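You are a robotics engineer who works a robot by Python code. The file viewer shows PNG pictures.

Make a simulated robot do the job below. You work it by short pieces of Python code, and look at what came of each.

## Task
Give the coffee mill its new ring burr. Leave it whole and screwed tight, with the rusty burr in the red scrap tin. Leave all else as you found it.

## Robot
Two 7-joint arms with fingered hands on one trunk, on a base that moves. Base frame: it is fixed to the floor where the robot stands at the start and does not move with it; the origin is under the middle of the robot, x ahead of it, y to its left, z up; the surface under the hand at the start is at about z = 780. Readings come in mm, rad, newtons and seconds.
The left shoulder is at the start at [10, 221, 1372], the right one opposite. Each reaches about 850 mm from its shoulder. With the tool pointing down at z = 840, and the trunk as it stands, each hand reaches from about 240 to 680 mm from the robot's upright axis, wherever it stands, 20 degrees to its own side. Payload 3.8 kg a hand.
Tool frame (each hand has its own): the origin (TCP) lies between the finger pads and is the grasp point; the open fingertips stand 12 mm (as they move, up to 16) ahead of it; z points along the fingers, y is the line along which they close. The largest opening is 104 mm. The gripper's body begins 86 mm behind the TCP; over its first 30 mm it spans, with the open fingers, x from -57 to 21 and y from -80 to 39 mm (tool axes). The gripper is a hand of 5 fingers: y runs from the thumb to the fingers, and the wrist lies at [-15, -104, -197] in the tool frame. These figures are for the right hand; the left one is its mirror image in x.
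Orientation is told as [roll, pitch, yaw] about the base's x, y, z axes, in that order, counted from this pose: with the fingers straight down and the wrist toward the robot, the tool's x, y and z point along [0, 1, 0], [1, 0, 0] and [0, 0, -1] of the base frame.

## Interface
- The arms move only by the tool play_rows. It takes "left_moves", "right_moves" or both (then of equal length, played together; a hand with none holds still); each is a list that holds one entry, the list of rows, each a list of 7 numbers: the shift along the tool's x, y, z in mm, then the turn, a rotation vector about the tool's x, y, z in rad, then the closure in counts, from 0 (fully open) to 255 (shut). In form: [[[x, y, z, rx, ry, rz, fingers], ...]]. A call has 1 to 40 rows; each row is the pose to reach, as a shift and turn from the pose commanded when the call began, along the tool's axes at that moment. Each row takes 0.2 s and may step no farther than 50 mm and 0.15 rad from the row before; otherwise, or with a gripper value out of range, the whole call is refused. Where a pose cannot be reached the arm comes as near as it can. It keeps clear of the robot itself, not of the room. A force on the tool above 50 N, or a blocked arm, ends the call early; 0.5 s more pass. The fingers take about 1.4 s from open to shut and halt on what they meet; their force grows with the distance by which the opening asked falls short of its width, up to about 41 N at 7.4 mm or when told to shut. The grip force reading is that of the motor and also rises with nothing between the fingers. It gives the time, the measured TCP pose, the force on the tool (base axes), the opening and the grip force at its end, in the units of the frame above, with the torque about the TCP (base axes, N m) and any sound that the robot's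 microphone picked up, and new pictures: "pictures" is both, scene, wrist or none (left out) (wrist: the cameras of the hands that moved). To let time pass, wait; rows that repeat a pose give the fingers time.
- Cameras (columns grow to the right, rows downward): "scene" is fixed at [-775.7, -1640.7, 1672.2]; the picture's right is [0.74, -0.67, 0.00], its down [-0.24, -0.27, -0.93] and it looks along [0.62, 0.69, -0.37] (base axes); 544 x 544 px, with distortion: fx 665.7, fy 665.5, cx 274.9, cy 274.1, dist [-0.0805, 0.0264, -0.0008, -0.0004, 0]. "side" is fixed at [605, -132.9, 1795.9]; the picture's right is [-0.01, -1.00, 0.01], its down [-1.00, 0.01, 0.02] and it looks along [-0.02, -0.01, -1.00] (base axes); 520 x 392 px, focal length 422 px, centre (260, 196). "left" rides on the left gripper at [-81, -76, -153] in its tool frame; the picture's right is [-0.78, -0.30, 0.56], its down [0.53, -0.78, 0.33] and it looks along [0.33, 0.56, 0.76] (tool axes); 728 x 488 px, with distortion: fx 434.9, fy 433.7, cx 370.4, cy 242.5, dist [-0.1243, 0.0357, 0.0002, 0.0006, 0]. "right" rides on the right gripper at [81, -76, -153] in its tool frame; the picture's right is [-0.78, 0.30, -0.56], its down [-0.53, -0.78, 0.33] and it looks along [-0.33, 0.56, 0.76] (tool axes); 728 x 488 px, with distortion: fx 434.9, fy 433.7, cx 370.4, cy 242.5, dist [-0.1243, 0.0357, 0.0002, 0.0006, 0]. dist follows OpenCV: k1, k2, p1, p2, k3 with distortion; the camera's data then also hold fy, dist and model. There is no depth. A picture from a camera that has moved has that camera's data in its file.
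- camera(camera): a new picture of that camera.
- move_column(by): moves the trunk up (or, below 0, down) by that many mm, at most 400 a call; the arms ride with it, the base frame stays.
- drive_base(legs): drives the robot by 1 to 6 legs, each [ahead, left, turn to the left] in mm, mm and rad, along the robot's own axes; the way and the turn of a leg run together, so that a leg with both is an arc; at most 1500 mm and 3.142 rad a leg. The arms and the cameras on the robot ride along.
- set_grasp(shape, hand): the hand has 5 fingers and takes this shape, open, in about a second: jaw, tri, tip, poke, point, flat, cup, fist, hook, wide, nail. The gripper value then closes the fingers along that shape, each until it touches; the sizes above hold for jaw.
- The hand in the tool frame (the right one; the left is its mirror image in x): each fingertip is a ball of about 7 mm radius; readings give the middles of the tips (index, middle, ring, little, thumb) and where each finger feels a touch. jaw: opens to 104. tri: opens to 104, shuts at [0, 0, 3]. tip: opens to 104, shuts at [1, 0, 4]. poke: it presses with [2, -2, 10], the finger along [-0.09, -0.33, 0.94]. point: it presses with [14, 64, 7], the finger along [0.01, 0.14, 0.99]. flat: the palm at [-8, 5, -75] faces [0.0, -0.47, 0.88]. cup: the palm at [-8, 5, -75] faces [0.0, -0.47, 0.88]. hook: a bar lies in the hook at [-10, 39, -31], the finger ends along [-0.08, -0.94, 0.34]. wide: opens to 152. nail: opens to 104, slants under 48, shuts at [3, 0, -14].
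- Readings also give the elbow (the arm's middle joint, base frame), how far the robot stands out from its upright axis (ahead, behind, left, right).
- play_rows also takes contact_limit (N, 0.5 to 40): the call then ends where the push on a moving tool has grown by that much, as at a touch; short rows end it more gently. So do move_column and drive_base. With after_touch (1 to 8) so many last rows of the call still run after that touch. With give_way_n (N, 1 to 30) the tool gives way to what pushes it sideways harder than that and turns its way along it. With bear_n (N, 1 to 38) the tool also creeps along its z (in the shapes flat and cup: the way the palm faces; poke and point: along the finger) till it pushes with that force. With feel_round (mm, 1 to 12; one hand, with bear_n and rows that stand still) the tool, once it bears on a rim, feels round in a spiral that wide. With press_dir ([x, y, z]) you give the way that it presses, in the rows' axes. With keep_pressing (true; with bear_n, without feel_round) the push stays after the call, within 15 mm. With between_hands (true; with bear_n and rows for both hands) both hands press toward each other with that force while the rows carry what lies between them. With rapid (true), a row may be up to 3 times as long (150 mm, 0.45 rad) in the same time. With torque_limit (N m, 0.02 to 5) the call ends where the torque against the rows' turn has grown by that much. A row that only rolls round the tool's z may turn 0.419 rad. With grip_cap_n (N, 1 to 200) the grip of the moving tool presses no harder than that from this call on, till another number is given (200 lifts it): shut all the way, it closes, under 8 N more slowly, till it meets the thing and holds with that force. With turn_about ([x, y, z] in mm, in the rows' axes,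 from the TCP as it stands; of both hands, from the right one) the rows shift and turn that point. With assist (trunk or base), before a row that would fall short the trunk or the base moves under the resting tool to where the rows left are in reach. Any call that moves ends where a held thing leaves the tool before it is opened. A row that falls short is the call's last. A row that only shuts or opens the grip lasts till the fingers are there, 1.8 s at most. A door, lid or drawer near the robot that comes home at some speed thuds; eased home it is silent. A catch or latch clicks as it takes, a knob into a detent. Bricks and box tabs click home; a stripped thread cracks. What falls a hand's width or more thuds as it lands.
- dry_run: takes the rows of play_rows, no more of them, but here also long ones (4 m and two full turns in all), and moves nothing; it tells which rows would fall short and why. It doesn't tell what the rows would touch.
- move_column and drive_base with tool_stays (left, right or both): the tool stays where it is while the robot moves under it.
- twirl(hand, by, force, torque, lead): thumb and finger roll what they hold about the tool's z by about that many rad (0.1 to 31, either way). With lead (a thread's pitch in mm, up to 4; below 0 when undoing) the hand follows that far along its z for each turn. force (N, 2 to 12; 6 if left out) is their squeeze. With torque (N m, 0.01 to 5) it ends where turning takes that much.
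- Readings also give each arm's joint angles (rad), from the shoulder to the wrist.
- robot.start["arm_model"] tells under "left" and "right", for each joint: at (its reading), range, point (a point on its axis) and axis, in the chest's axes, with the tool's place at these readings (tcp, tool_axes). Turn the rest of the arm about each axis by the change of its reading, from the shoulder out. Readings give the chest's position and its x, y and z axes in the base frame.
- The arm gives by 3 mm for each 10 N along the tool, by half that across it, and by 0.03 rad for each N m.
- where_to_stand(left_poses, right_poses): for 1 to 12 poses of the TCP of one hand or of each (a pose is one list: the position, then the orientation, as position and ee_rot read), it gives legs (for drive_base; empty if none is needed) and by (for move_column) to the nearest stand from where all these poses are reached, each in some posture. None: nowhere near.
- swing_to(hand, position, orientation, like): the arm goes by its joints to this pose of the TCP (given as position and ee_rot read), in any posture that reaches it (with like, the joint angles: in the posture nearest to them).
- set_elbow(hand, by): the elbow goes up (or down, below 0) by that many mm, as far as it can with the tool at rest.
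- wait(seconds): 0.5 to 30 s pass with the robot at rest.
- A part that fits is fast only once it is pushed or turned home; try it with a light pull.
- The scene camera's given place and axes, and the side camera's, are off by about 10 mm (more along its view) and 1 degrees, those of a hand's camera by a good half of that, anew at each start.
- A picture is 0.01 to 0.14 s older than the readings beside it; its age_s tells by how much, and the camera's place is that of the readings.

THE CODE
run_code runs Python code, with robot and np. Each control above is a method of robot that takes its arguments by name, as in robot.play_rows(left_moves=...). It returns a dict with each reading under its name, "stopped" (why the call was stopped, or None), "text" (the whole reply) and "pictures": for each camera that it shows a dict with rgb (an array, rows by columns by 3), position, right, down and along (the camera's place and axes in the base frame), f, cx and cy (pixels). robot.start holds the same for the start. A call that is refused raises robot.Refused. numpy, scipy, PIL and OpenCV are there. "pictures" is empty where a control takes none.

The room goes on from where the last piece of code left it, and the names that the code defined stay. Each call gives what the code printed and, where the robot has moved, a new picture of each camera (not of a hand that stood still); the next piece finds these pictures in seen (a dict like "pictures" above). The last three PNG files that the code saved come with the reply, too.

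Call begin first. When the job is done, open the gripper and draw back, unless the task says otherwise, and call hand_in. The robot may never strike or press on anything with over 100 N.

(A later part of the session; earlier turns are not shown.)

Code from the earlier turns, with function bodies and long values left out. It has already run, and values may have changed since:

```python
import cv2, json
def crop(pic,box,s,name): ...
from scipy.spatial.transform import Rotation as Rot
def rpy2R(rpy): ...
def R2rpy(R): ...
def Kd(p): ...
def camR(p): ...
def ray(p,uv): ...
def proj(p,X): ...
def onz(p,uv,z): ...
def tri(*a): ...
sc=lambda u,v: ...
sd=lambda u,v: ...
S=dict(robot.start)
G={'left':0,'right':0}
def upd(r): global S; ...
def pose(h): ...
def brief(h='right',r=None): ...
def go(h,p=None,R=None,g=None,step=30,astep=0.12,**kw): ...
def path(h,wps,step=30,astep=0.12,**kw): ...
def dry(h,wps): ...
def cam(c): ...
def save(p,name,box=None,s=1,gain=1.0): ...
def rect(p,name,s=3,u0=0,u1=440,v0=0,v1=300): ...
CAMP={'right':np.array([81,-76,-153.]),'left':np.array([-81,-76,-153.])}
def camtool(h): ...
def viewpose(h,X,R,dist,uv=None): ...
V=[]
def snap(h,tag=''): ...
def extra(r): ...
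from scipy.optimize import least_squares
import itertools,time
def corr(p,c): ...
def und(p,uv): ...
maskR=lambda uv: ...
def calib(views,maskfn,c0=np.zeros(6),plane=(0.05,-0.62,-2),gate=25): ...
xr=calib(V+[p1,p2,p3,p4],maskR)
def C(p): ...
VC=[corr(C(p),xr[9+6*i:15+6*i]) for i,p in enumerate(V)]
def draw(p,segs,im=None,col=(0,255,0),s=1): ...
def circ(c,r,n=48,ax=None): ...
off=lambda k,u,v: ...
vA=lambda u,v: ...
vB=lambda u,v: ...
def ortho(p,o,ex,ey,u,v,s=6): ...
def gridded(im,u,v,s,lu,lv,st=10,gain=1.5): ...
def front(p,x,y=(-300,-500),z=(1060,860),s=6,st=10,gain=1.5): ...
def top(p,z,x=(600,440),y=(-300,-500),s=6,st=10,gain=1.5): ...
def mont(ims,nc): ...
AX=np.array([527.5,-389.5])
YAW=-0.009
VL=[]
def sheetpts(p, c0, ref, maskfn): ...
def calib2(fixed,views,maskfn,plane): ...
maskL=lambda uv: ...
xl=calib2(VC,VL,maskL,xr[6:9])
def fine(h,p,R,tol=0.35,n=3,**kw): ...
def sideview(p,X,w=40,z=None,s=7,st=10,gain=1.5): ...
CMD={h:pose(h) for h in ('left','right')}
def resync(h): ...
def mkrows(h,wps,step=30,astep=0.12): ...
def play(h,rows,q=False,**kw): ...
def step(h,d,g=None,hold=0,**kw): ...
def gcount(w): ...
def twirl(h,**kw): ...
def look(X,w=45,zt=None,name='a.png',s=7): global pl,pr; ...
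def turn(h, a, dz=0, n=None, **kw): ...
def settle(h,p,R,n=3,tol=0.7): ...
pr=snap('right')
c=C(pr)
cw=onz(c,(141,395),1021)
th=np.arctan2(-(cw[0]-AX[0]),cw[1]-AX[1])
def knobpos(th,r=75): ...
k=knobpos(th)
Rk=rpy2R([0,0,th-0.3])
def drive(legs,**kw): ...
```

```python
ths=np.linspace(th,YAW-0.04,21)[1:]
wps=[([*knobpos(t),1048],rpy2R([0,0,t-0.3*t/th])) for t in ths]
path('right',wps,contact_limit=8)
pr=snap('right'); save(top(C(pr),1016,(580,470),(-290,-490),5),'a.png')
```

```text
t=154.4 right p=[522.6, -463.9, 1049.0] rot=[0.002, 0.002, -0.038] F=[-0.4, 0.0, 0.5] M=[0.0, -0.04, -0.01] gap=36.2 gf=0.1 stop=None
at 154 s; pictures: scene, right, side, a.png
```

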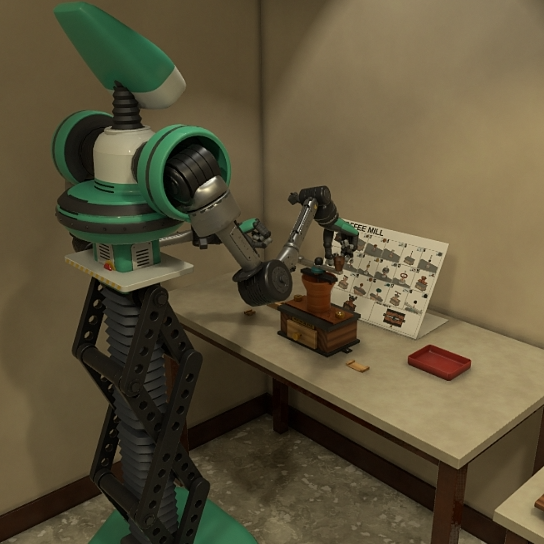

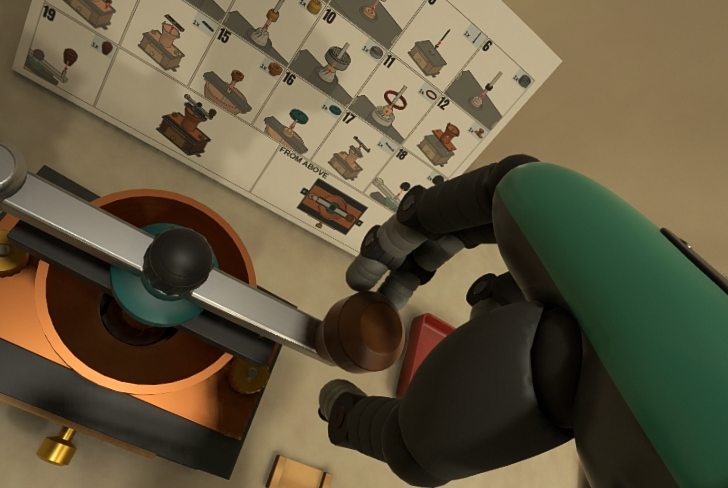

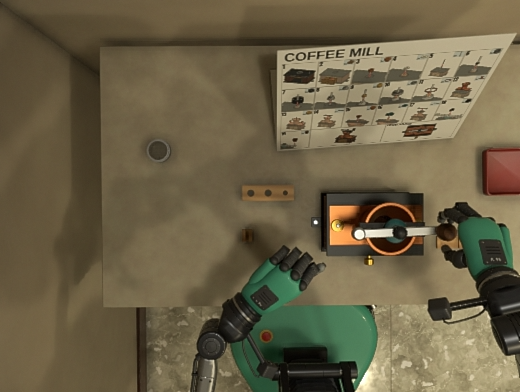

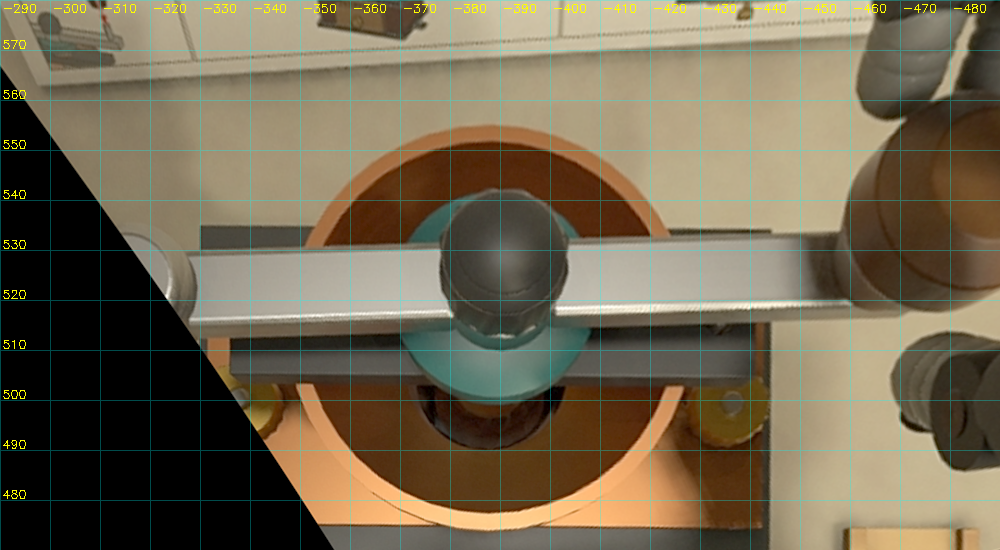

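```python
def shape(h,s):
    r=upd(robot.set_grasp(shape=s,hand=h)); G[h]=0; extra(r)
step('right',[0,0,0],g=gcount(56),hold=1)
go('right',[525,-464,1095],step=10)
go('right',[527,-440,1110],rpy2R([0,0,0.4]))
shape('right','tip'); go('right',g=150)
go('left',[470,-200,1060])
shape('left','tip')
RH=rpy2R([-1.0,0,0]); tz=RH[:,2]
CWp=np.array([525,-314.5,1013]); TH=CWp-3.5*tz
dry('left',[(TH-70*tz,RH,130),(TH,RH)])
go('left',TH-70*tz,RH,130)
go('left',TH-30*tz,RH,step=10)
pl=snap('left'); pr=snap('right'); print(S['left_joint angles'],S['left_elbow'])
save(np.hstack([top(C(pl),1021,(570,480),(-270,-360),6),top(C(pr),1021,(570,480),(-270,-360),6)]),'a.png')
```

```text
t=155.4 right p=[522.5, -464.0, 1049.0] rot=[0.0, 0.002, -0.038] F=[-0.3, 0.5, 0.1] M=[0.0, 0.0, -0.02] gap=55.6 gf=0.0 stop=None
t=156.8 right p=[524.3, -464.6, 1095.8] rot=[0.0, 0.002, -0.038] F=[0.3, -0.7, -0.1] M=[-0.01, 0.01, -0.01] gap=55.4 gf=0.0 stop=None
t=158.0 right p=[527.0, -439.1, 1109.6] rot=[-0.003, 0.001, 0.4] F=[-0.5, -0.3, -0.7] M=[0.01, 0.01, -0.02] gap=55.4 gf=0.1 stop=None
t=160.6 right p=[526.8, -439.2, 1109.7] rot=[-0.001, 0.001, 0.398] F=[0.1, -1.3, 0.2] M=[0.0, -0.02, 0.0] gap=39.6 gf=0.0 stop=None
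t=161.6 left p=[469.5, -200.7, 1059.8] rot=[-0.01, -0.941, -0.844] F=[1.0, 0.4, 0.2] M=[-0.01, 0.02, 0.02] gap=0.0 gf=0.0 stop=None
every row is in reach
left fingertips at the last pose, as now bent (base frame): [[580.0, -314.0, 1013.0], [520.0, -267.0, 1033.0], [517.0, -251.0, 1024.0], [516.0, -240.0, 1018.0], [466.0, -313.0, 1015.0]]
t=165.3 left p=[525.5, -252.3, 1052.8] rot=[-0.998, 0.003, -0.002] F=[-0.2, -1.1, 0.8] M=[0.01, 0.02, 0.0] gap=48.8 gf=0.0 stop=None
t=166.7 left p=[524.9, -286.9, 1030.0] rot=[-0.998, 0.002, -0.003] F=[0.2, 0.3, 0.1] M=[-0.01, -0.02, 0.04] gap=48.8 gf=0.0 stop=None
[0.279, 0.319, -0.412, 1.569, 1.035, -0.726, 0.49] [108.5, 2.0, 1110.7]
at 167 s; pictures: scene, right, left, side, a.png
```

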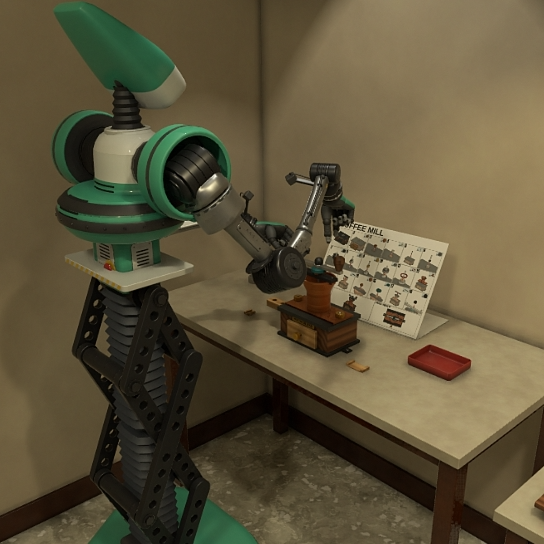

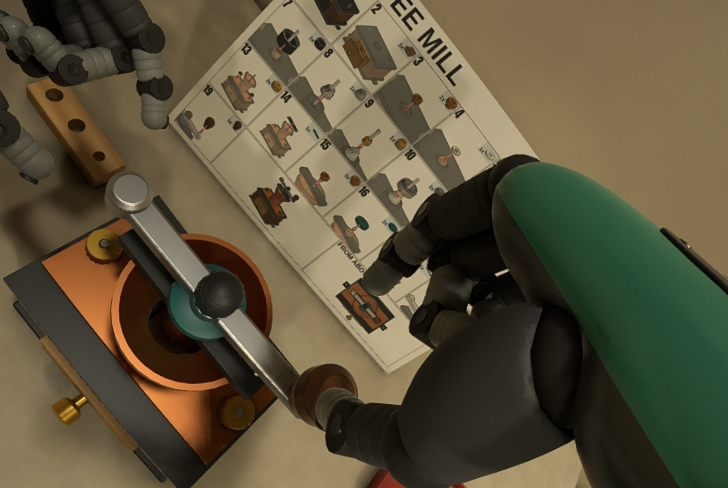

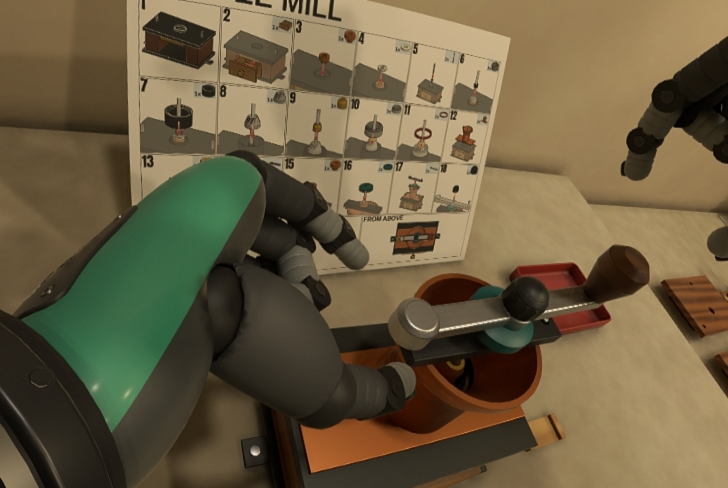

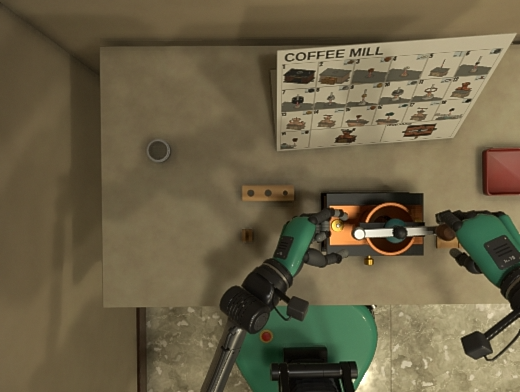

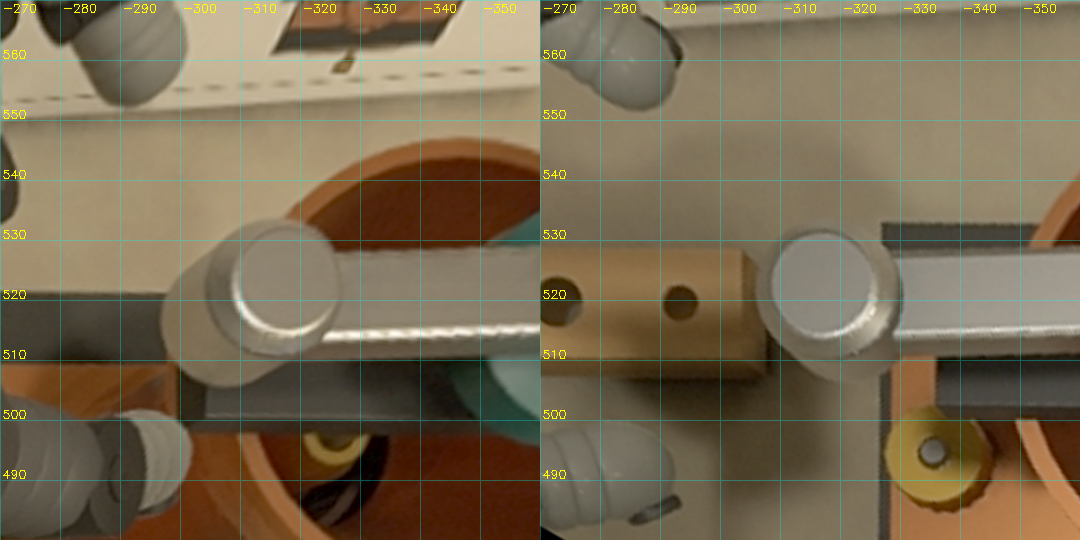

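```python
SIFT=cv2.SIFT_create(2500,contrastThreshold=0.02)
def feat(p,mf):
    g=cv2.cvtColor(p['rgb'],cv2.COLOR_RGB2GRAY); g=cv2.resize(g,None,fx=2,fy=2,interpolation=cv2.INTER_CUBIC)
    k,d=SIFT.detectAndCompute(g,None); uv=(np.array([a.pt for a in k])+0.25)/2-0.5
    m=mf(uv); return uv[m],d[m],und(p,uv[m])
nn0=np.array([1,xr[6],xr[7]])
VLC=[corr(C(p),xl[6+6*i:12+6*i]) for i,p in enumerate(VL)]
DB=[]
for ci in VC[1:]+VLC:
    uv,d,a=feat(ci,maskR if ci['h']=='right' else maskL)
    dd=np.c_[a,np.ones(len(a))]@camR(ci).T; o=ci['position']; X=o+dd*((xr[8]-(o-[780,-400,900])@nn0)/(dd@nn0))[:,None]
    ok=(X[:,2]>780)&(X[:,2]<1040)&(X[:,1]<-165)&(X[:,1]>-620); DB.append((X[ok],d[ok]))
def loc(p,v=True):
    c=C(p); uv,d,b0=feat(c,lambda u:np.ones(len(u),bool)); bf=cv2.BFMatcher(); XS=[];US=[]
    for X,dd in DB:
        ms=[a for a,b in bf.knnMatch(dd,d,k=2) if a.distance<0.75*b.distance]
        if len(ms)<8: continue
        XS.append(X[[m.queryIdx for m in ms]]);US.append(b0[[m.trainIdx for m in ms]])
    if not XS: print('no sheet'); return c
    XS=np.vstack(XS);US=np.vstack(US)
    def err(x):
        q=corr(c,x); Xc=(XS-q['position'])@camR(q); return (Xc[:,:2]/Xc[:,2:]-US)*435
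    e=err(np.zeros(6)); ok=np.linalg.norm(e,axis=1)<15
    if ok.sum()<30: print('few',ok.sum()); return c
    ok&=np.linalg.norm(e-np.median(e[ok],0),axis=1)<4; x=np.zeros(6)
    for th_ in (2,1,0.8):
        s=least_squares(lambda x:np.r_[err(x)[ok].ravel()*0.5,x[:3]/0.003,x[3:]/2],x,loss='soft_l1'); x=s.x
        ok=np.linalg.norm(err(x),axis=1)<th_
    q=corr(c,x); dR=camR(q)@camR(c).T
    if 'tp' in p:
        q['wp']=q['position']+dR@(p['tp']-c['position']); q['wR']=dR@p['tR']; q['E']=p['tp']-q['wp']
        if v: print(p['h'],'n',ok.sum(),'E',q['E'],'rot',Rot.from_matrix(dR).as_rotvec()*1e3,'tcp',q['wp'])
    q['loc']=True; return q
t0=time.time()
for p in V[9:]:
    if p['h'] in CAMP and p['tag']=='' : loc(p)
print(time.time()-t0)
ql,qr=loc(pl),loc(pr)
save(np.hstack([top(ql,1021,(570,480),(-270,-410),5),top(qr,1021,(570,480),(-270,-410),5)]),'a.png')
```

```text
left n 2827 E [ 0.62 -1.66  0.19] rot [-0.62  0.16  0.68] tcp [ 491.18 -230.34 1037.41]
right n 2986 E [0.84 0.66 0.74] rot [-0.44  1.44 -1.65] tcp [ 527.76 -391.06 1058.36]
left n 2886 E [ 0.68 -1.68  0.21] rot [-0.57  0.3   0.71] tcp [ 491.12 -230.32 1037.39]
right n 2538 E [ 0.31 -0.41 -0.04] rot [ 0.16  1.08 -1.61] tcp [ 527.39 -389.79 1026.74]
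left n 2900 E [ 0.67 -1.65  0.21] rot [-0.43  0.12  0.82] tcp [ 491.23 -230.25 1037.29]
right n 1065 E [ 0.31 -1.59  1.2 ] rot [ 1.2   0.75 -0.97] tcp [ 527.09 -394.91 1039.8 ]
right n 859 E [-0.17 -0.02  1.03] rot [-0.6   0.35  0.47] tcp [ 528.27 -389.78 1048.07]
left n 3006 E [ 0.58 -1.7   0.21] rot [-0.64  0.17  0.42] tcp [ 491.22 -230.3  1037.39]
left n 3007 E [-0.31 -0.56  0.43] rot [-0.7   2.24  0.68] tcp [ 492.41 -232.74 1036.87]
right n 2707 E [0.22 0.38 0.06] rot [0.39 1.25 1.11] tcp [ 530.58 -396.58 1027.34]
left n 2940 E [ 0.34 -1.12  0.58] rot [-1.3   2.2   0.52] tcp [ 490.66 -231.48 1038.02]
right n 686 E [-0.47 -0.56  0.4 ] rot [ 0.97  0.48 -0.73] tcp [ 526.87 -388.84 1026.1 ]
left n 2912 E [ 0.19 -0.23 -0.88] rot [-1.56 -0.62 -0.83] tcp [ 491.51 -232.87 1039.08]
right n 1763 E [-1.02 -1.79  1.43] rot [-0.57 -0.01  0.77] tcp [ 534.92 -390.81 1030.57]
right n 1976 E [ 0.24  0.6  -0.03] rot [-0.68  1.05 -0.48] tcp [ 526.76 -389.8  1077.93]
left n 2981 E [ 1.51 -0.1   0.44] rot [-1.67  1.63  0.72] tcp [ 489.59 -232.4  1037.46]
right n 1331 E [-0.01 -0.19  0.67] rot [-1.45  0.75 -1.4 ] tcp [ 596.21 -405.11 1087.53]
left n 2780 E [ 0.74 -0.41 -0.33] rot [-0.88  0.53 -0.46] tcp [ 490.26 -231.69 1039.43]
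right n 926 E [-0.19 -0.69  1.  ] rot [-1.1   1.25 -1.34] tcp [ 601.99 -403.81 1046.8 ]
right n 2715 E [-0.05  0.61  0.51] rot [ 0.38  1.83 -2.65] tcp [ 522.65 -464.51 1048.49]
left n 2993 E [ 0.93 -1.19 -1.28] rot [ 0.23 -0.47 -2.23] tcp [ 523.97 -285.71 1031.28]
right n 3787 E [-1.03  0.22  1.72] rot [-1.16  0.69 -1.29] tcp [ 527.93 -439.52 1107.98]
56.17251706123352
left n 2993 E [ 0.93 -1.19 -1.28] rot [ 0.23 -0.47 -2.23] tcp [ 523.97 -285.71 1031.28]
right n 3787 E [-1.03  0.22  1.72] rot [-1.16  0.69 -1.29] tcp [ 527.93 -439.52 1107.98]
at 167 s; pictures: a.png
```

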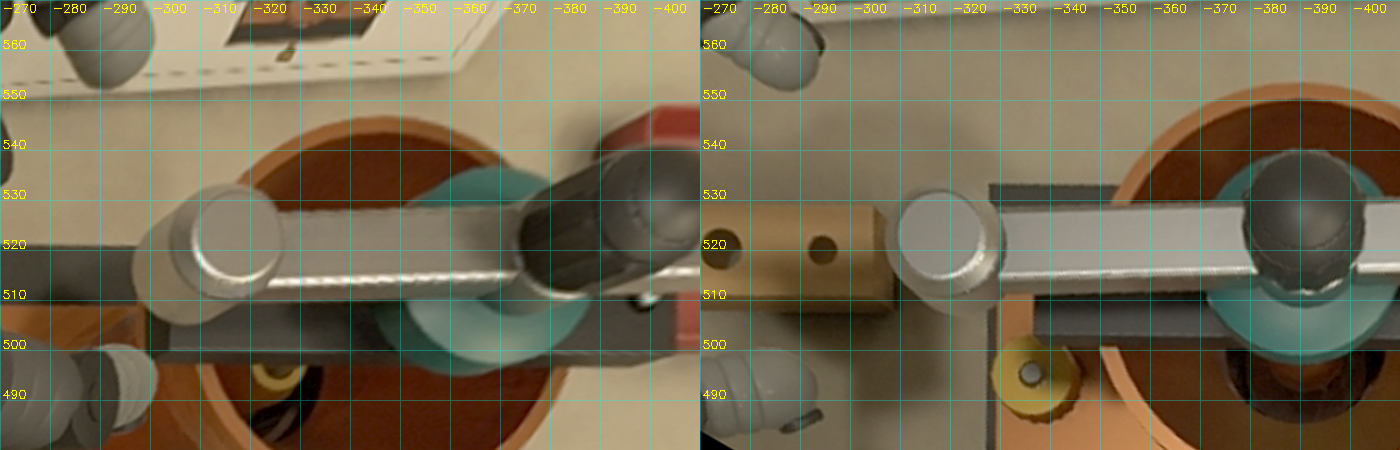

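```python
Rs=[p for p in V[9:] if p['h']=='right' and p['tag']=='']
sel=[Rs[i] for i in (0,3,5,7,8,10)]
qs=[loc(p,False) for p in sel]
save(mont([top(q,986,(550,505),(-315,-360),5) for q in qs]+[top(q,888,(550,505),(-282,-327),5) for q in qs]+[top(q,1028,(550,505),(-367,-412),5) for q in qs],6),'a.png')
```

```text
at 167 s; pictures: a.png
```

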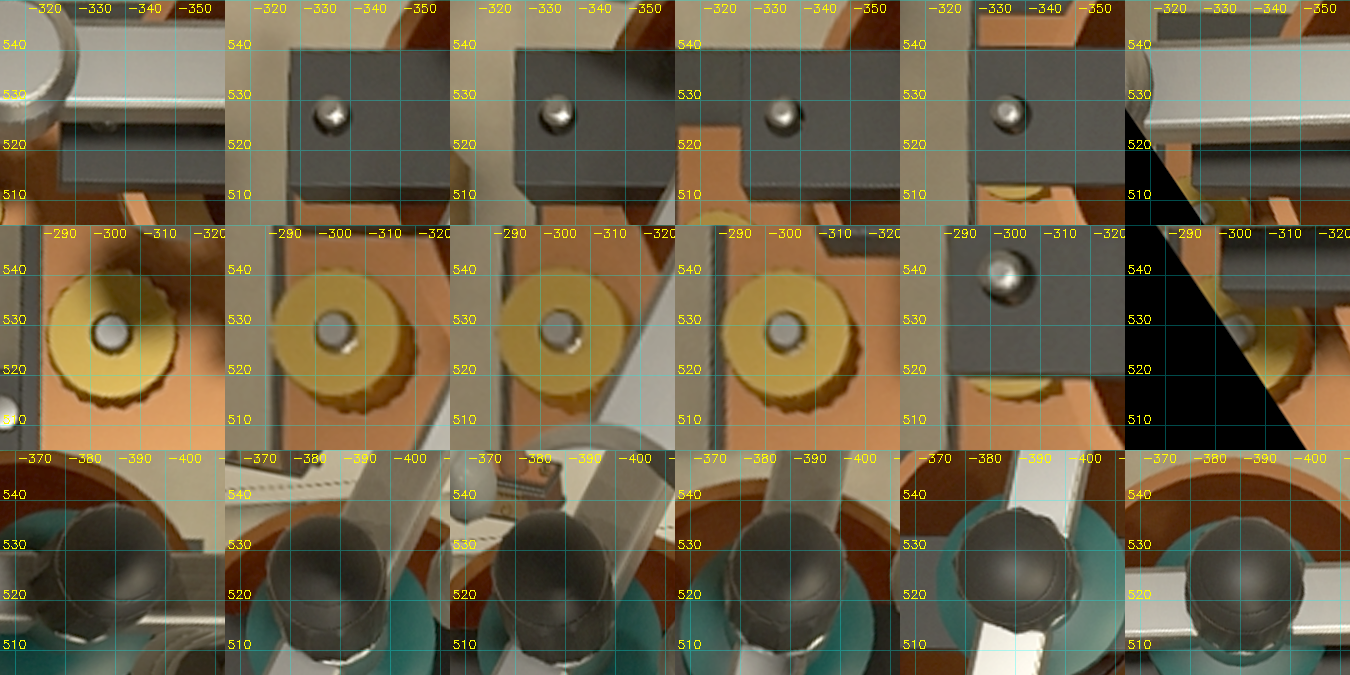

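```python
CWp=np.array([524.5,-317.7,1013.5]); TH=CWp-3.5*tz
go('left',TH,RH,step=5,contact_limit=4)
step('left',[0,0,0],g=gcount(19),hold=2,grip_cap_n=200); print(S['left_fingertips'])
R1=rpy2R([0,0,0.2])
path('right',[([525,-390,1100],R1),([525,-390,1050],R1)],step=15)
def look2(X,w=40,zt=None,name='a.png',s=6,L=True,Rr=True):
    global pl,pr,ql,qr
    X=np.array(X,float); ims=[]; zt=X[2] if zt is None else zt
    if L: pl=snap('left'); ql=loc(pl); ims+=[sideview(ql,X,w,s=s),top(ql,zt,(X[0]+w,X[0]-w),(X[1]+w,X[1]-w),s)]
    if Rr: pr=snap('right'); qr=loc(pr); ims+=[sideview(qr,X,w,s=s),top(qr,zt,(X[0]+w,X[0]-w),(X[1]+w,X[1]-w),s)]
    n=min(min(i.shape[:2]) for i in ims); im=mont([i[:n,:n] for i in ims],2)
    if name: save(im,name)
    return im
look2([525,-390,1028]);
```

```text
t=168.5 left p=[523.4, -315.1, 1014.9] rot=[-0.998, 0.002, -0.005] F=[0.8, 0.5, -0.4] M=[0.02, 0.01, 0.0] gap=48.8 gf=0.0 stop=None
t=170.6 left p=[523.2, -314.0, 1015.7] rot=[-1.0, 0.002, -0.003] F=[0.5, 0.0, 0.6] M=[0.02, 0.02, 0.01] gap=16.9 gf=0.1 stop=stopped in row 3 (left hand): the held thing left the tool; the commanded pose is now the measured one
  >> stopped in row 3 (left hand): the held thing left the tool; the commanded pose is now the measured one
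[[-1.3, 16.1, 4.0], [8.3, -3.4, -46.7], [24.9, -7.5, -55.0], [36.0, -7.9, -62.4], [0.1, -16.9, 2.9]]
t=173.4 right p=[525.2, -390.2, 1049.6] rot=[-0.004, -0.005, 0.2] F=[0.7, -0.5, 0.5] M=[0.03, 0.02, 0.01] gap=42.2 gf=0.0 stop=None
left n 2888 E [-0.71 -0.89 -1.24] rot [-1.28  1.36 -1.92] tcp [ 523.91 -313.81 1017.84]
right n 2410 E [ 0.63 -0.91 -0.15] rot [ 0.85 -0.45 -0.99] tcp [ 524.57 -389.29 1049.75]
at 173 s; pictures: scene, right, left, side, a.png
```

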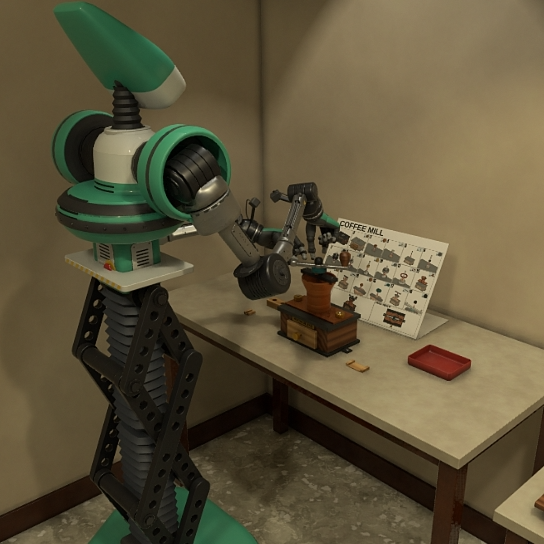

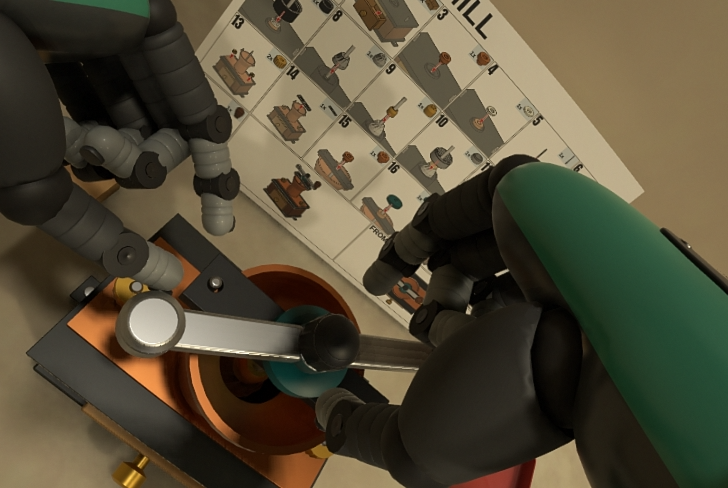

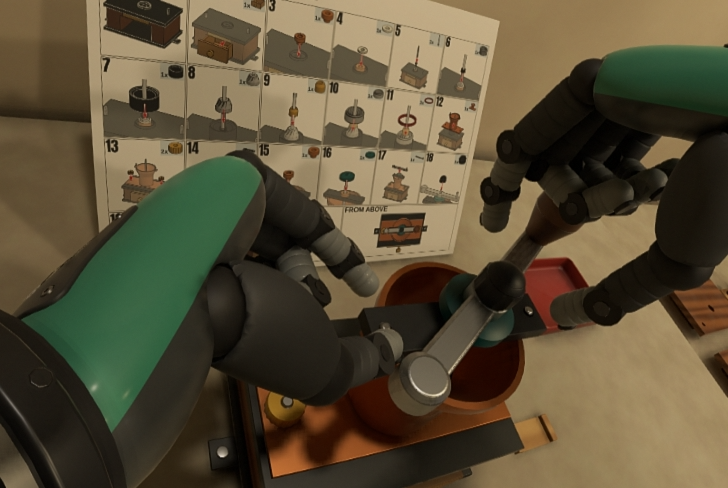

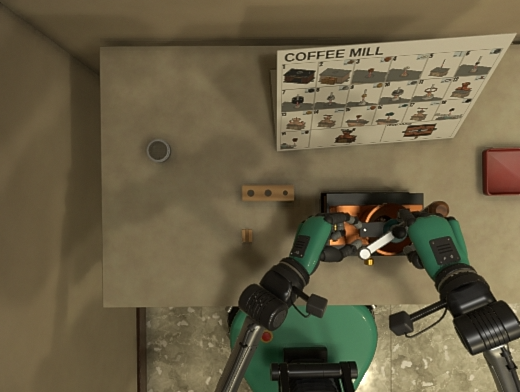

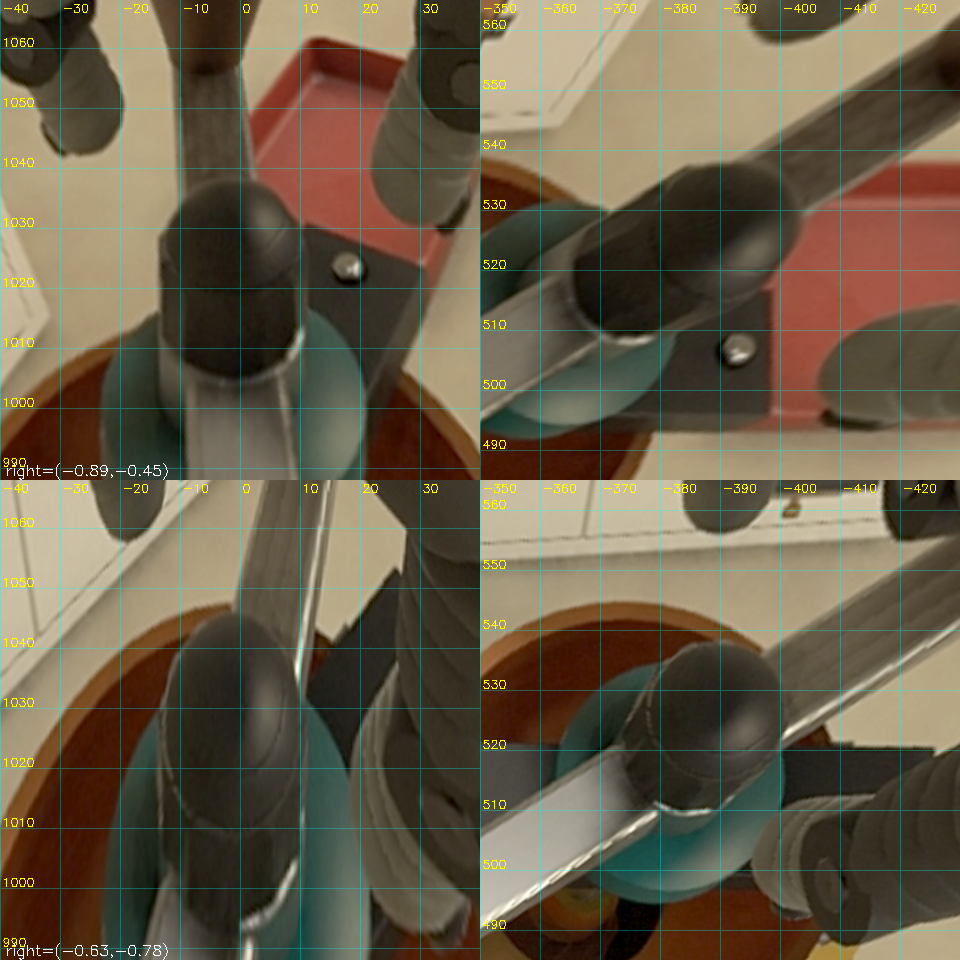

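```python
cw=onz(qr,(150,322),1021); cw2=onz(ql,(424,378),1021); print(tri((qr,(150,322)),(ql,(424,378))))
go('right',[525,-400,1110],R1,step=15)
go('right',[500,-520,1120],R1)
step('left',[0,15,20])
go('left',TH-60*tz+[0,0,10],RH,g=130,step=15)
pl=snap('left'); ql=loc(pl); pr=snap('right'); qr=loc(pr)
save(np.hstack([top(ql,1021,(590,460),(-300,-430),5),top(qr,1021,(590,460),(-300,-430),5)]),'a.png')
```

```text
(array([ 487.08, -326.67, 1017.27]), array([0.2, 0.2]))
t=174.9 right p=[523.8, -400.8, 1109.6] rot=[0.002, 0.001, 0.197] F=[0.0, 0.6, 0.0] M=[-0.03, 0.02, -0.02] gap=42.2 gf=0.1 stop=None
t=176.4 right p=[500.3, -520.3, 1119.8] rot=[0.002, 0.001, 0.199] F=[0.7, -0.4, -0.4] M=[-0.03, -0.02, -0.02] gap=42.2 gf=0.1 stop=None
t=177.1 left p=[523.5, -298.9, 1036.7] rot=[-0.998, 0.002, -0.003] F=[0.1, 0.1, -0.8] M=[0.02, -0.01, -0.02] gap=17.9 gf=0.2 stop=None
t=178.1 left p=[524.2, -265.6, 1058.0] rot=[-0.998, 0.002, -0.003] F=[0.1, 0.3, 0.5] M=[0.02, -0.01, 0.05] gap=48.2 gf=0.0 stop=None
left n 3114 E [-0.71 -1.69 -0.93] rot [ 0.32  0.74 -0.38] tcp [ 524.91 -263.91 1058.93]
right n 3862 E [-0.42  0.25  0.63] rot [ 0.23  1.65 -2.3 ] tcp [ 500.62 -520.05 1119.17]
at 178 s; pictures: scene, right, left, side, a.png
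```

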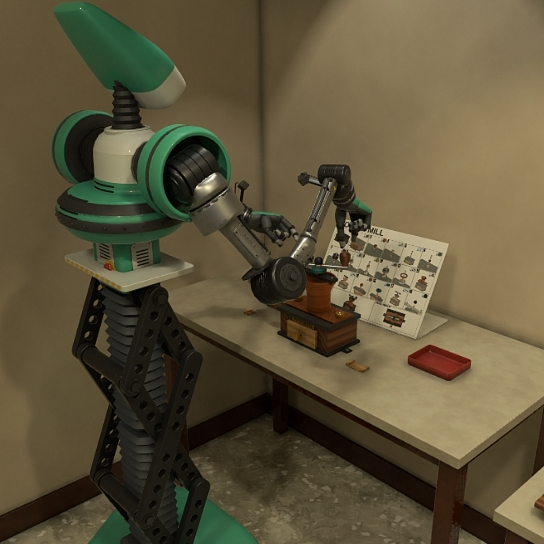

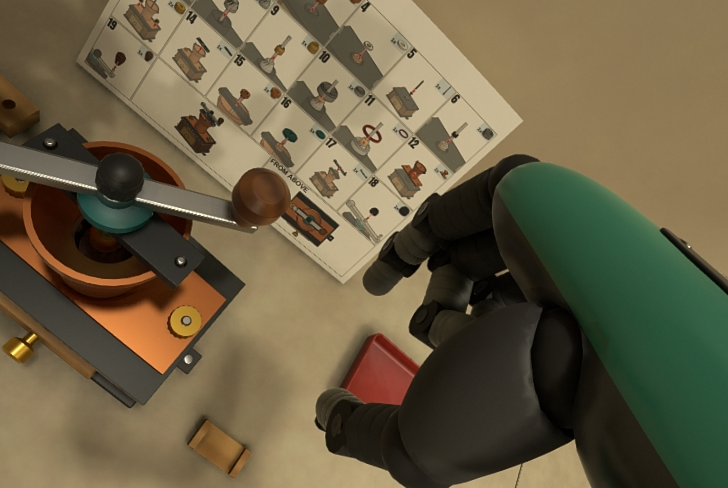

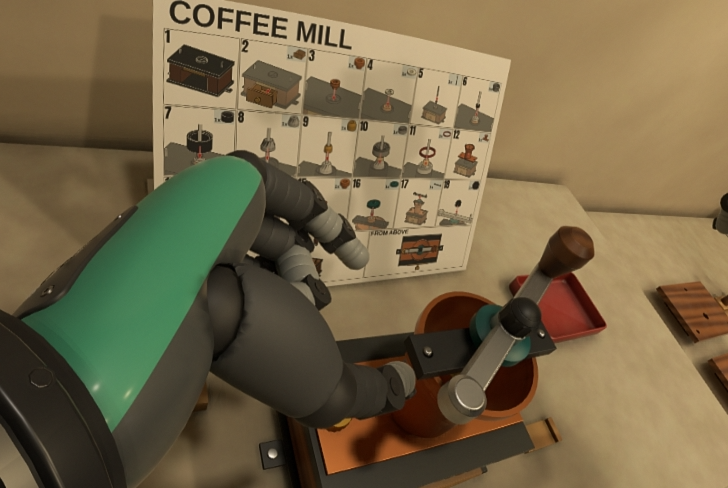

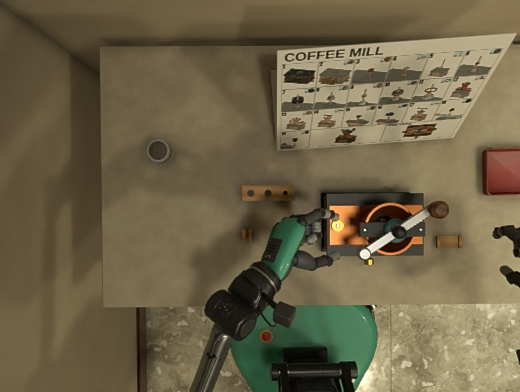

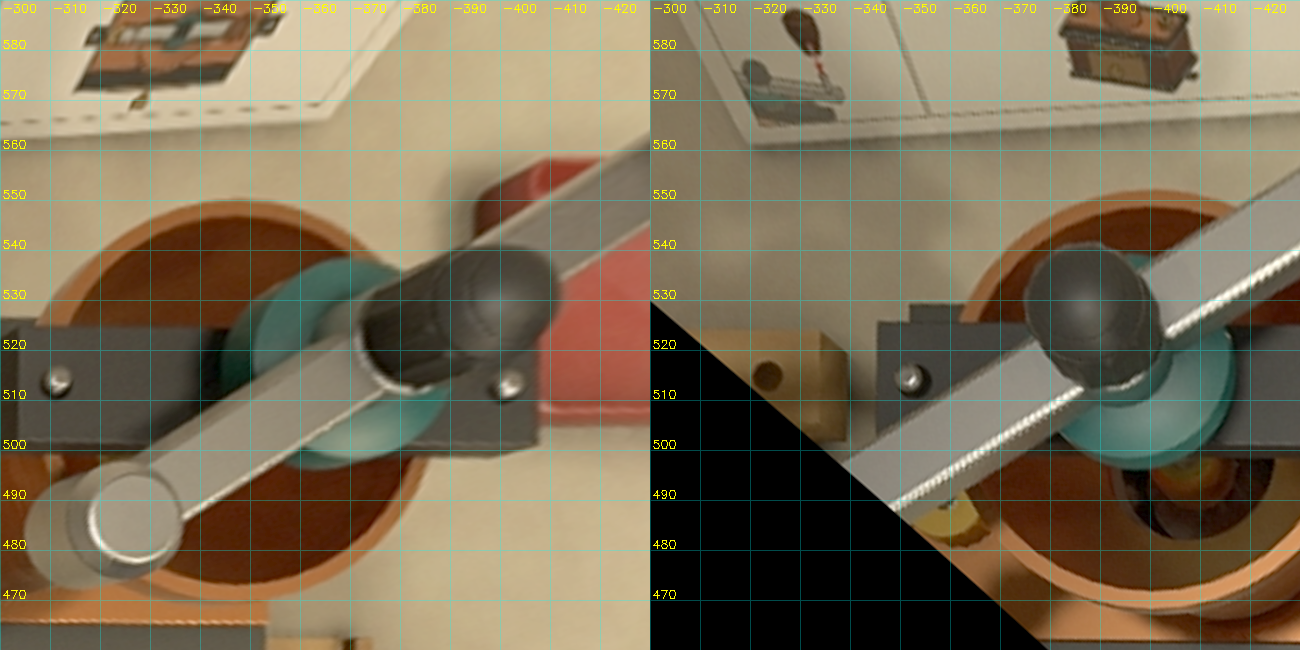

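```python
SH=np.array([526.,-389.5])
def forkpose(th,r=52,z=1010,roll=-1.0):
    R=rpy2R([roll,0,th]); tip=np.array([*(SH+r*np.array([-np.sin(th),np.cos(th)])),z]); return tip-3.5*R[:,2],R
T,R=forkpose(0.558)
path('left',[(T-55*R[:,2]+[0,0,15],R,140)])
go('left',T-25*R[:,2],R,step=8,contact_limit=3)
go('left',T,R,step=5,contact_limit=3)
step('left',[0,0,0],g=gcount(20),hold=1,grip_cap_n=5)
pl=snap('left'); save(pl,'a.png',(280,200,600,450),3,1.4); print(S['left_fingertips'])
```

```text
t=179.7 left p=[472.4, -304.5, 1056.2] rot=[-1.0, 0.005, 0.562] F=[-0.4, 0.2, -1.3] M=[0.0, -0.01, 0.01] gap=47.1 gf=0.0 stop=None
t=181.8 left p=[484.4, -325.3, 1024.5] rot=[-1.0, 0.004, 0.562] F=[-0.1, 0.2, 0.0] M=[0.02, -0.04, 0.01] gap=47.1 gf=0.2 stop=None
t=183.2 left p=[497.6, -341.4, 1012.8] rot=[-1.0, -0.005, 0.553] F=[-1.8, 1.8, 1.6] M=[0.04, 0.03, -0.02] gap=47.1 gf=0.1 stop=None
  >> left_touch: [-, [11.0, 2.0, -24.5], -, -, -]
t=185.4 left p=[496.9, -342.3, 1013.5] rot=[-1.0, -0.005, 0.553] F=[-1.3, 3.0, -0.4] M=[0.0, -0.03, -0.03] gap=22.1 gf=0.2 stop=None
[[0.6, 17.7, 4.4], [8.5, -4.2, -48.3], [24.9, -7.5, -55.0], [36.4, -7.8, -61.8], [0.1, -18.5, 3.2]]
at 186 s; pictures: scene, left, side, a.png
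```

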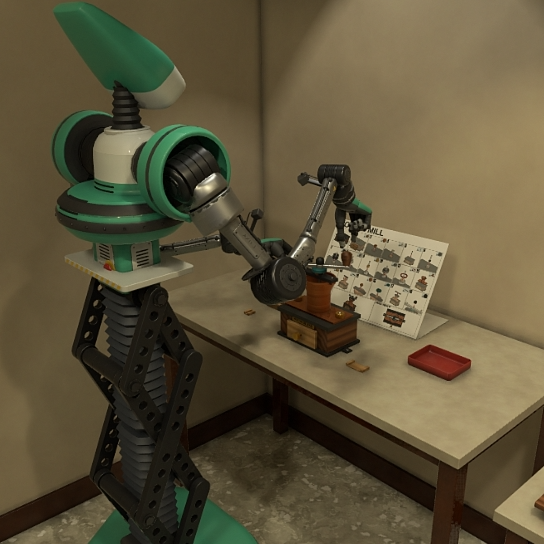

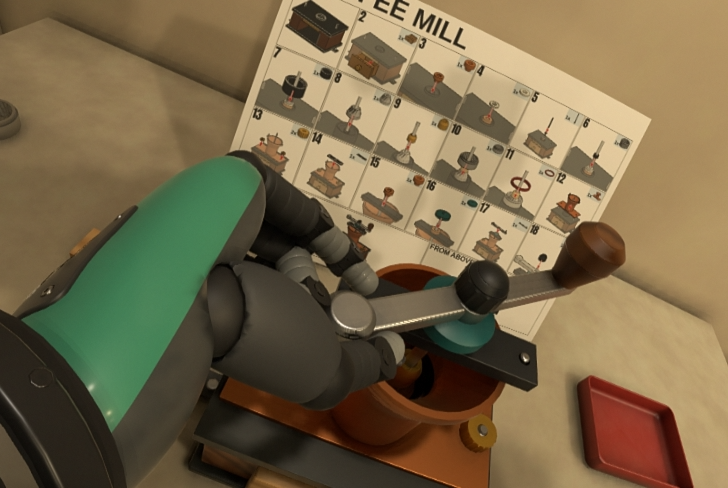

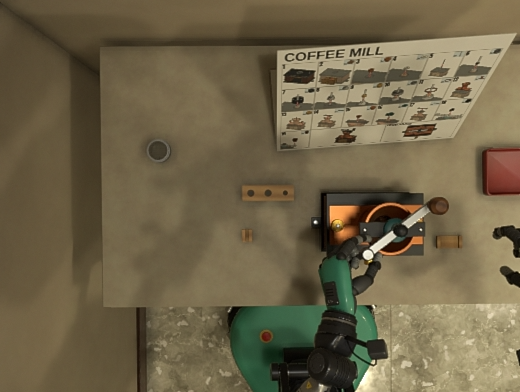

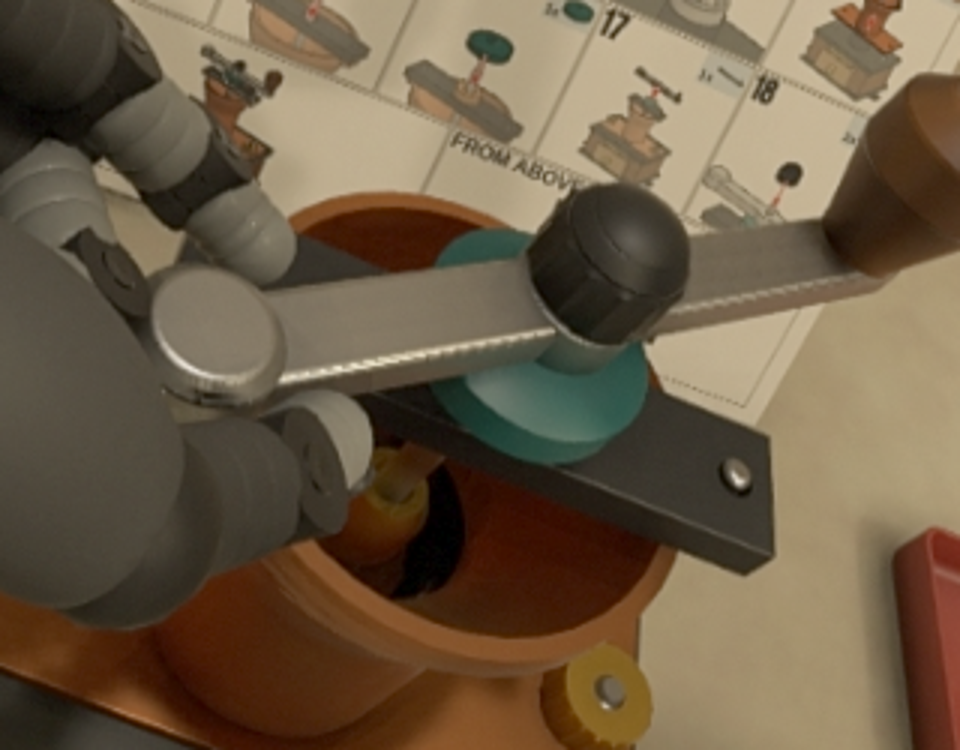

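```python
T,R=forkpose(0.558,56); go('left',T,R,g=gcount(16))
path('left',[forkpose(t,56) for t in np.linspace(0.558,-0.05,11)[1:]],contact_limit=6)
R1=rpy2R([0,0,0.2])
path('right',[([525,-390,1110],R1),([525,-390,1055],R1)],step=20)
look2([526,-389.5,1028]);
```

```text
t=189.4 left p=[495.1, -339.8, 1013.5] rot=[-0.999, -0.003, 0.554] F=[-1.5, 1.8, 0.8] M=[0.01, -0.05, 0.05] gap=20.9 gf=4.7 stop=None
t=192.1 left p=[530.9, -329.7, 1011.2] rot=[-0.999, -0.001, -0.049] F=[1.2, 1.3, 0.5] M=[-0.02, 0.03, 0.01] gap=13.5 gf=1.3 stop=None
t=194.7 right p=[525.8, -389.3, 1054.2] rot=[0.002, 0.001, 0.199] F=[0.9, 0.1, -0.4] M=[-0.04, 0.02, -0.03] gap=42.2 gf=0.1 stop=None
left n 2766 E [-0.96 -0.21 -0.1 ] rot [-2.23  0.72 -0.58] tcp [ 530.16 -329.39 1010.6 ]
right n 2474 E [ 0.19 -0.08  0.42] rot [ 1.94  0.34 -1.  ] tcp [ 525.61 -389.22 1053.78]
at 195 s; pictures: scene, right, left, side, a.png
```

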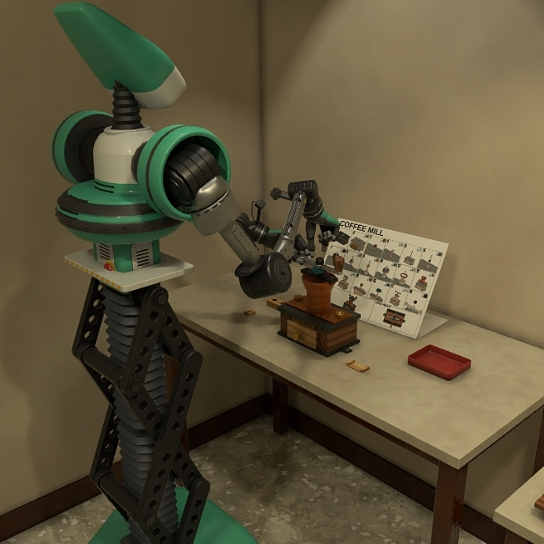

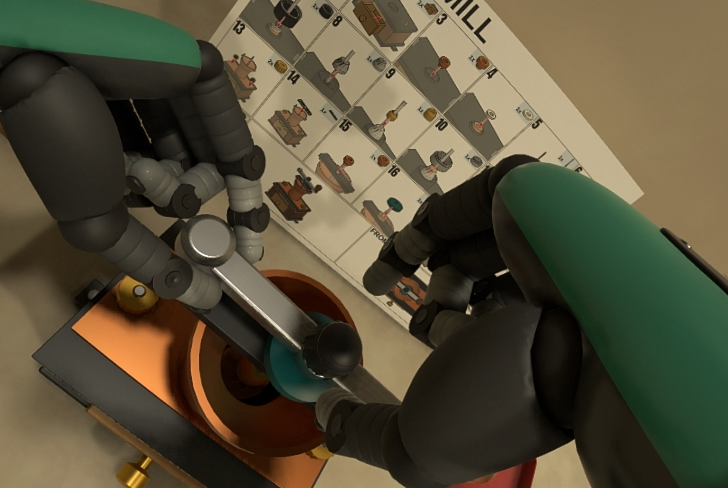

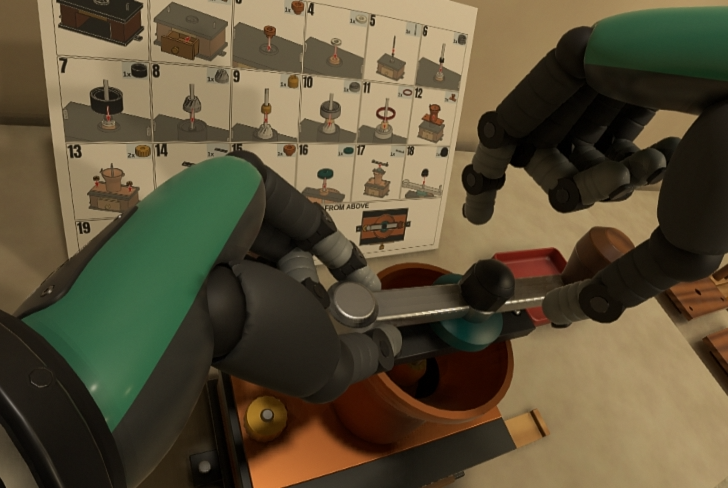

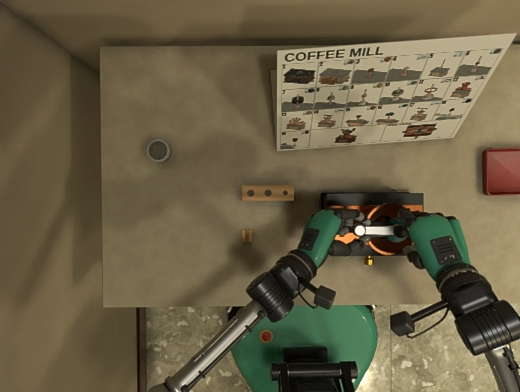

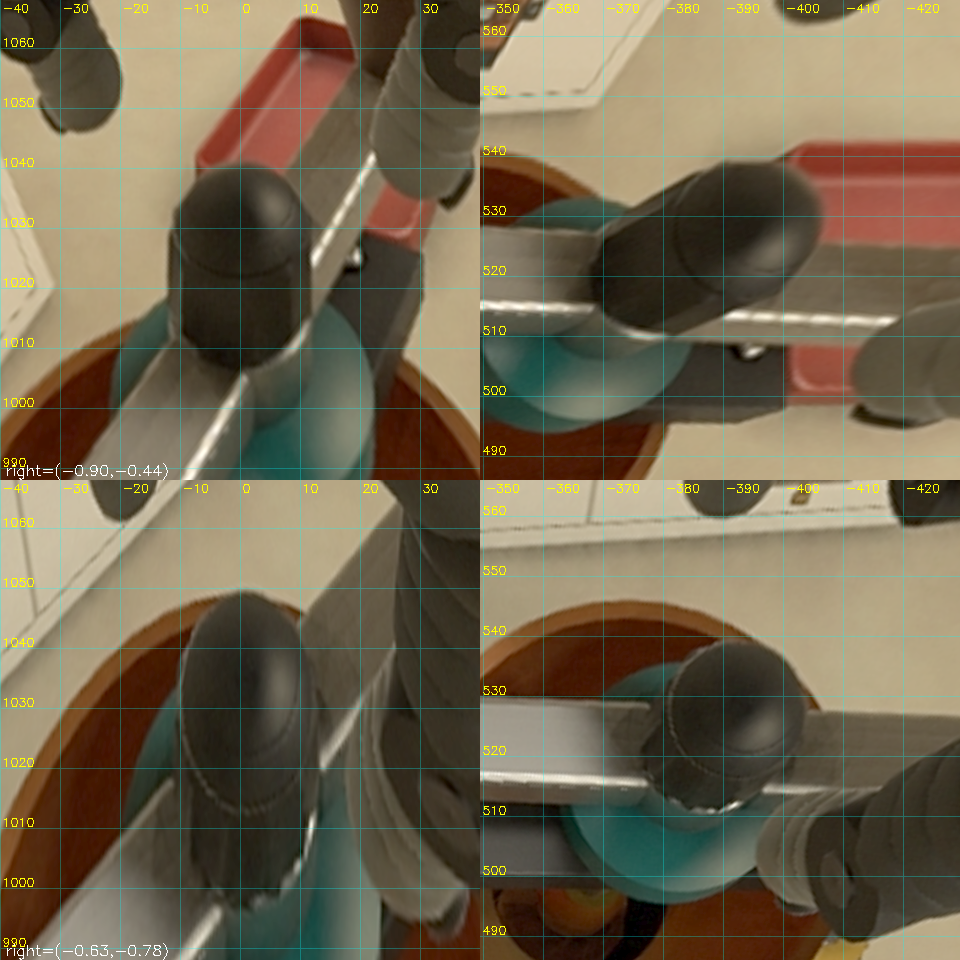

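```python
step('left',[0,0,0],grip_cap_n=200)
NX=np.array([527,-391.])
R1=rpy2R([0,0,-0.1])
go('right',[*NX,1045],R1,step=8)
go('right',[*NX,1025.5],R1,step=5,contact_limit=3)
step('right',[0,0,0],g=255,hold=2,grip_cap_n=8); print(S['right_fingertips'])
def both():
    print('   L',S['left_position'],S['left_ft_force'],S['left_grip_force'],'| tips',S['right_fingertips'][0],S['right_fingertips'][4])
for i in range(4):
    turn('right',0.1); both()
    if S['right_finger_gap']<16 or np.linalg.norm(S['right_ft_force'])>7: break
look2([*NX,1028]);
```

```text
t=195.0 left p=[529.1, -329.7, 1010.5] rot=[-0.992, -0.001, -0.05] F=[-0.6, 0.0, 0.6] M=[-0.02, 0.0, 0.03] gap=15.2 gf=1.0 stop=None
t=196.1 right p=[528.0, -390.9, 1046.1] rot=[0.002, -0.003, -0.104] F=[-0.1, 0.0, 0.7] M=[0.03, 0.03, 0.01] gap=42.2 gf=0.1 stop=None
t=197.3 right p=[525.7, -391.5, 1026.6] rot=[0.001, -0.001, -0.102] F=[-0.6, -0.3, 0.3] M=[0.02, 0.03, 0.0] gap=42.2 gf=0.1 stop=None
t=199.7 right p=[526.9, -390.3, 1028.9] rot=[0.001, -0.001, -0.102] F=[-0.6, -1.4, 4.6] M=[0.05, -0.03, 0.01] gap=21.5 gf=7.9 stop=stopped in row 3 (left hand): the held thing left the tool; the commanded pose is now the measured one
  >> right_touch: [[0.6, 12.9, 3.2], -, -, -, [0.4, -10.0, 2.0]]
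  >> stopped in row 3 (left hand): the held thing left the tool; the commanded pose is now the measured one
[[1.0, 14.3, 3.9], [-8.1, -2.8, -56.7], [-23.5, -5.8, -65.0], [-37.3, -5.4, -69.5], [0.5, -15.1, 2.1]]
t=201.2 right p=[526.6, -390.6, 1027.6] rot=[0.0, -0.003, -0.003] F=[0.3, -1.4, 3.1] M=[-0.02, -0.02, -0.02] gap=15.8 gf=8.5 stop=None
  >> left_touch: [-, [7.4, -0.2, -25.5], -, -, [1.5, -11.9, -0.6]]
  >> right_touch: [[1.2, 13.1, 4.2], -, -, -, [0.6, -11.6, 1.7]]
   L [528.9, -329.7, 1010.5] [-0.5, 0.6, 0.2] 0.0 | tips [1.1, 12.7, 3.9] [-0.3, -13.1, 1.8]
left n 2880 E [-0.99 -0.22 -0.01] rot [-2.23  0.4  -0.62] tcp [ 529.89 -329.48 1010.51]
right n 2582 E [-0.52  0.05 -0.14] rot [ 1.14  0.21 -1.12] tcp [ 527.12 -390.65 1027.74]
at 201 s; pictures: scene, right, side, a.png
```

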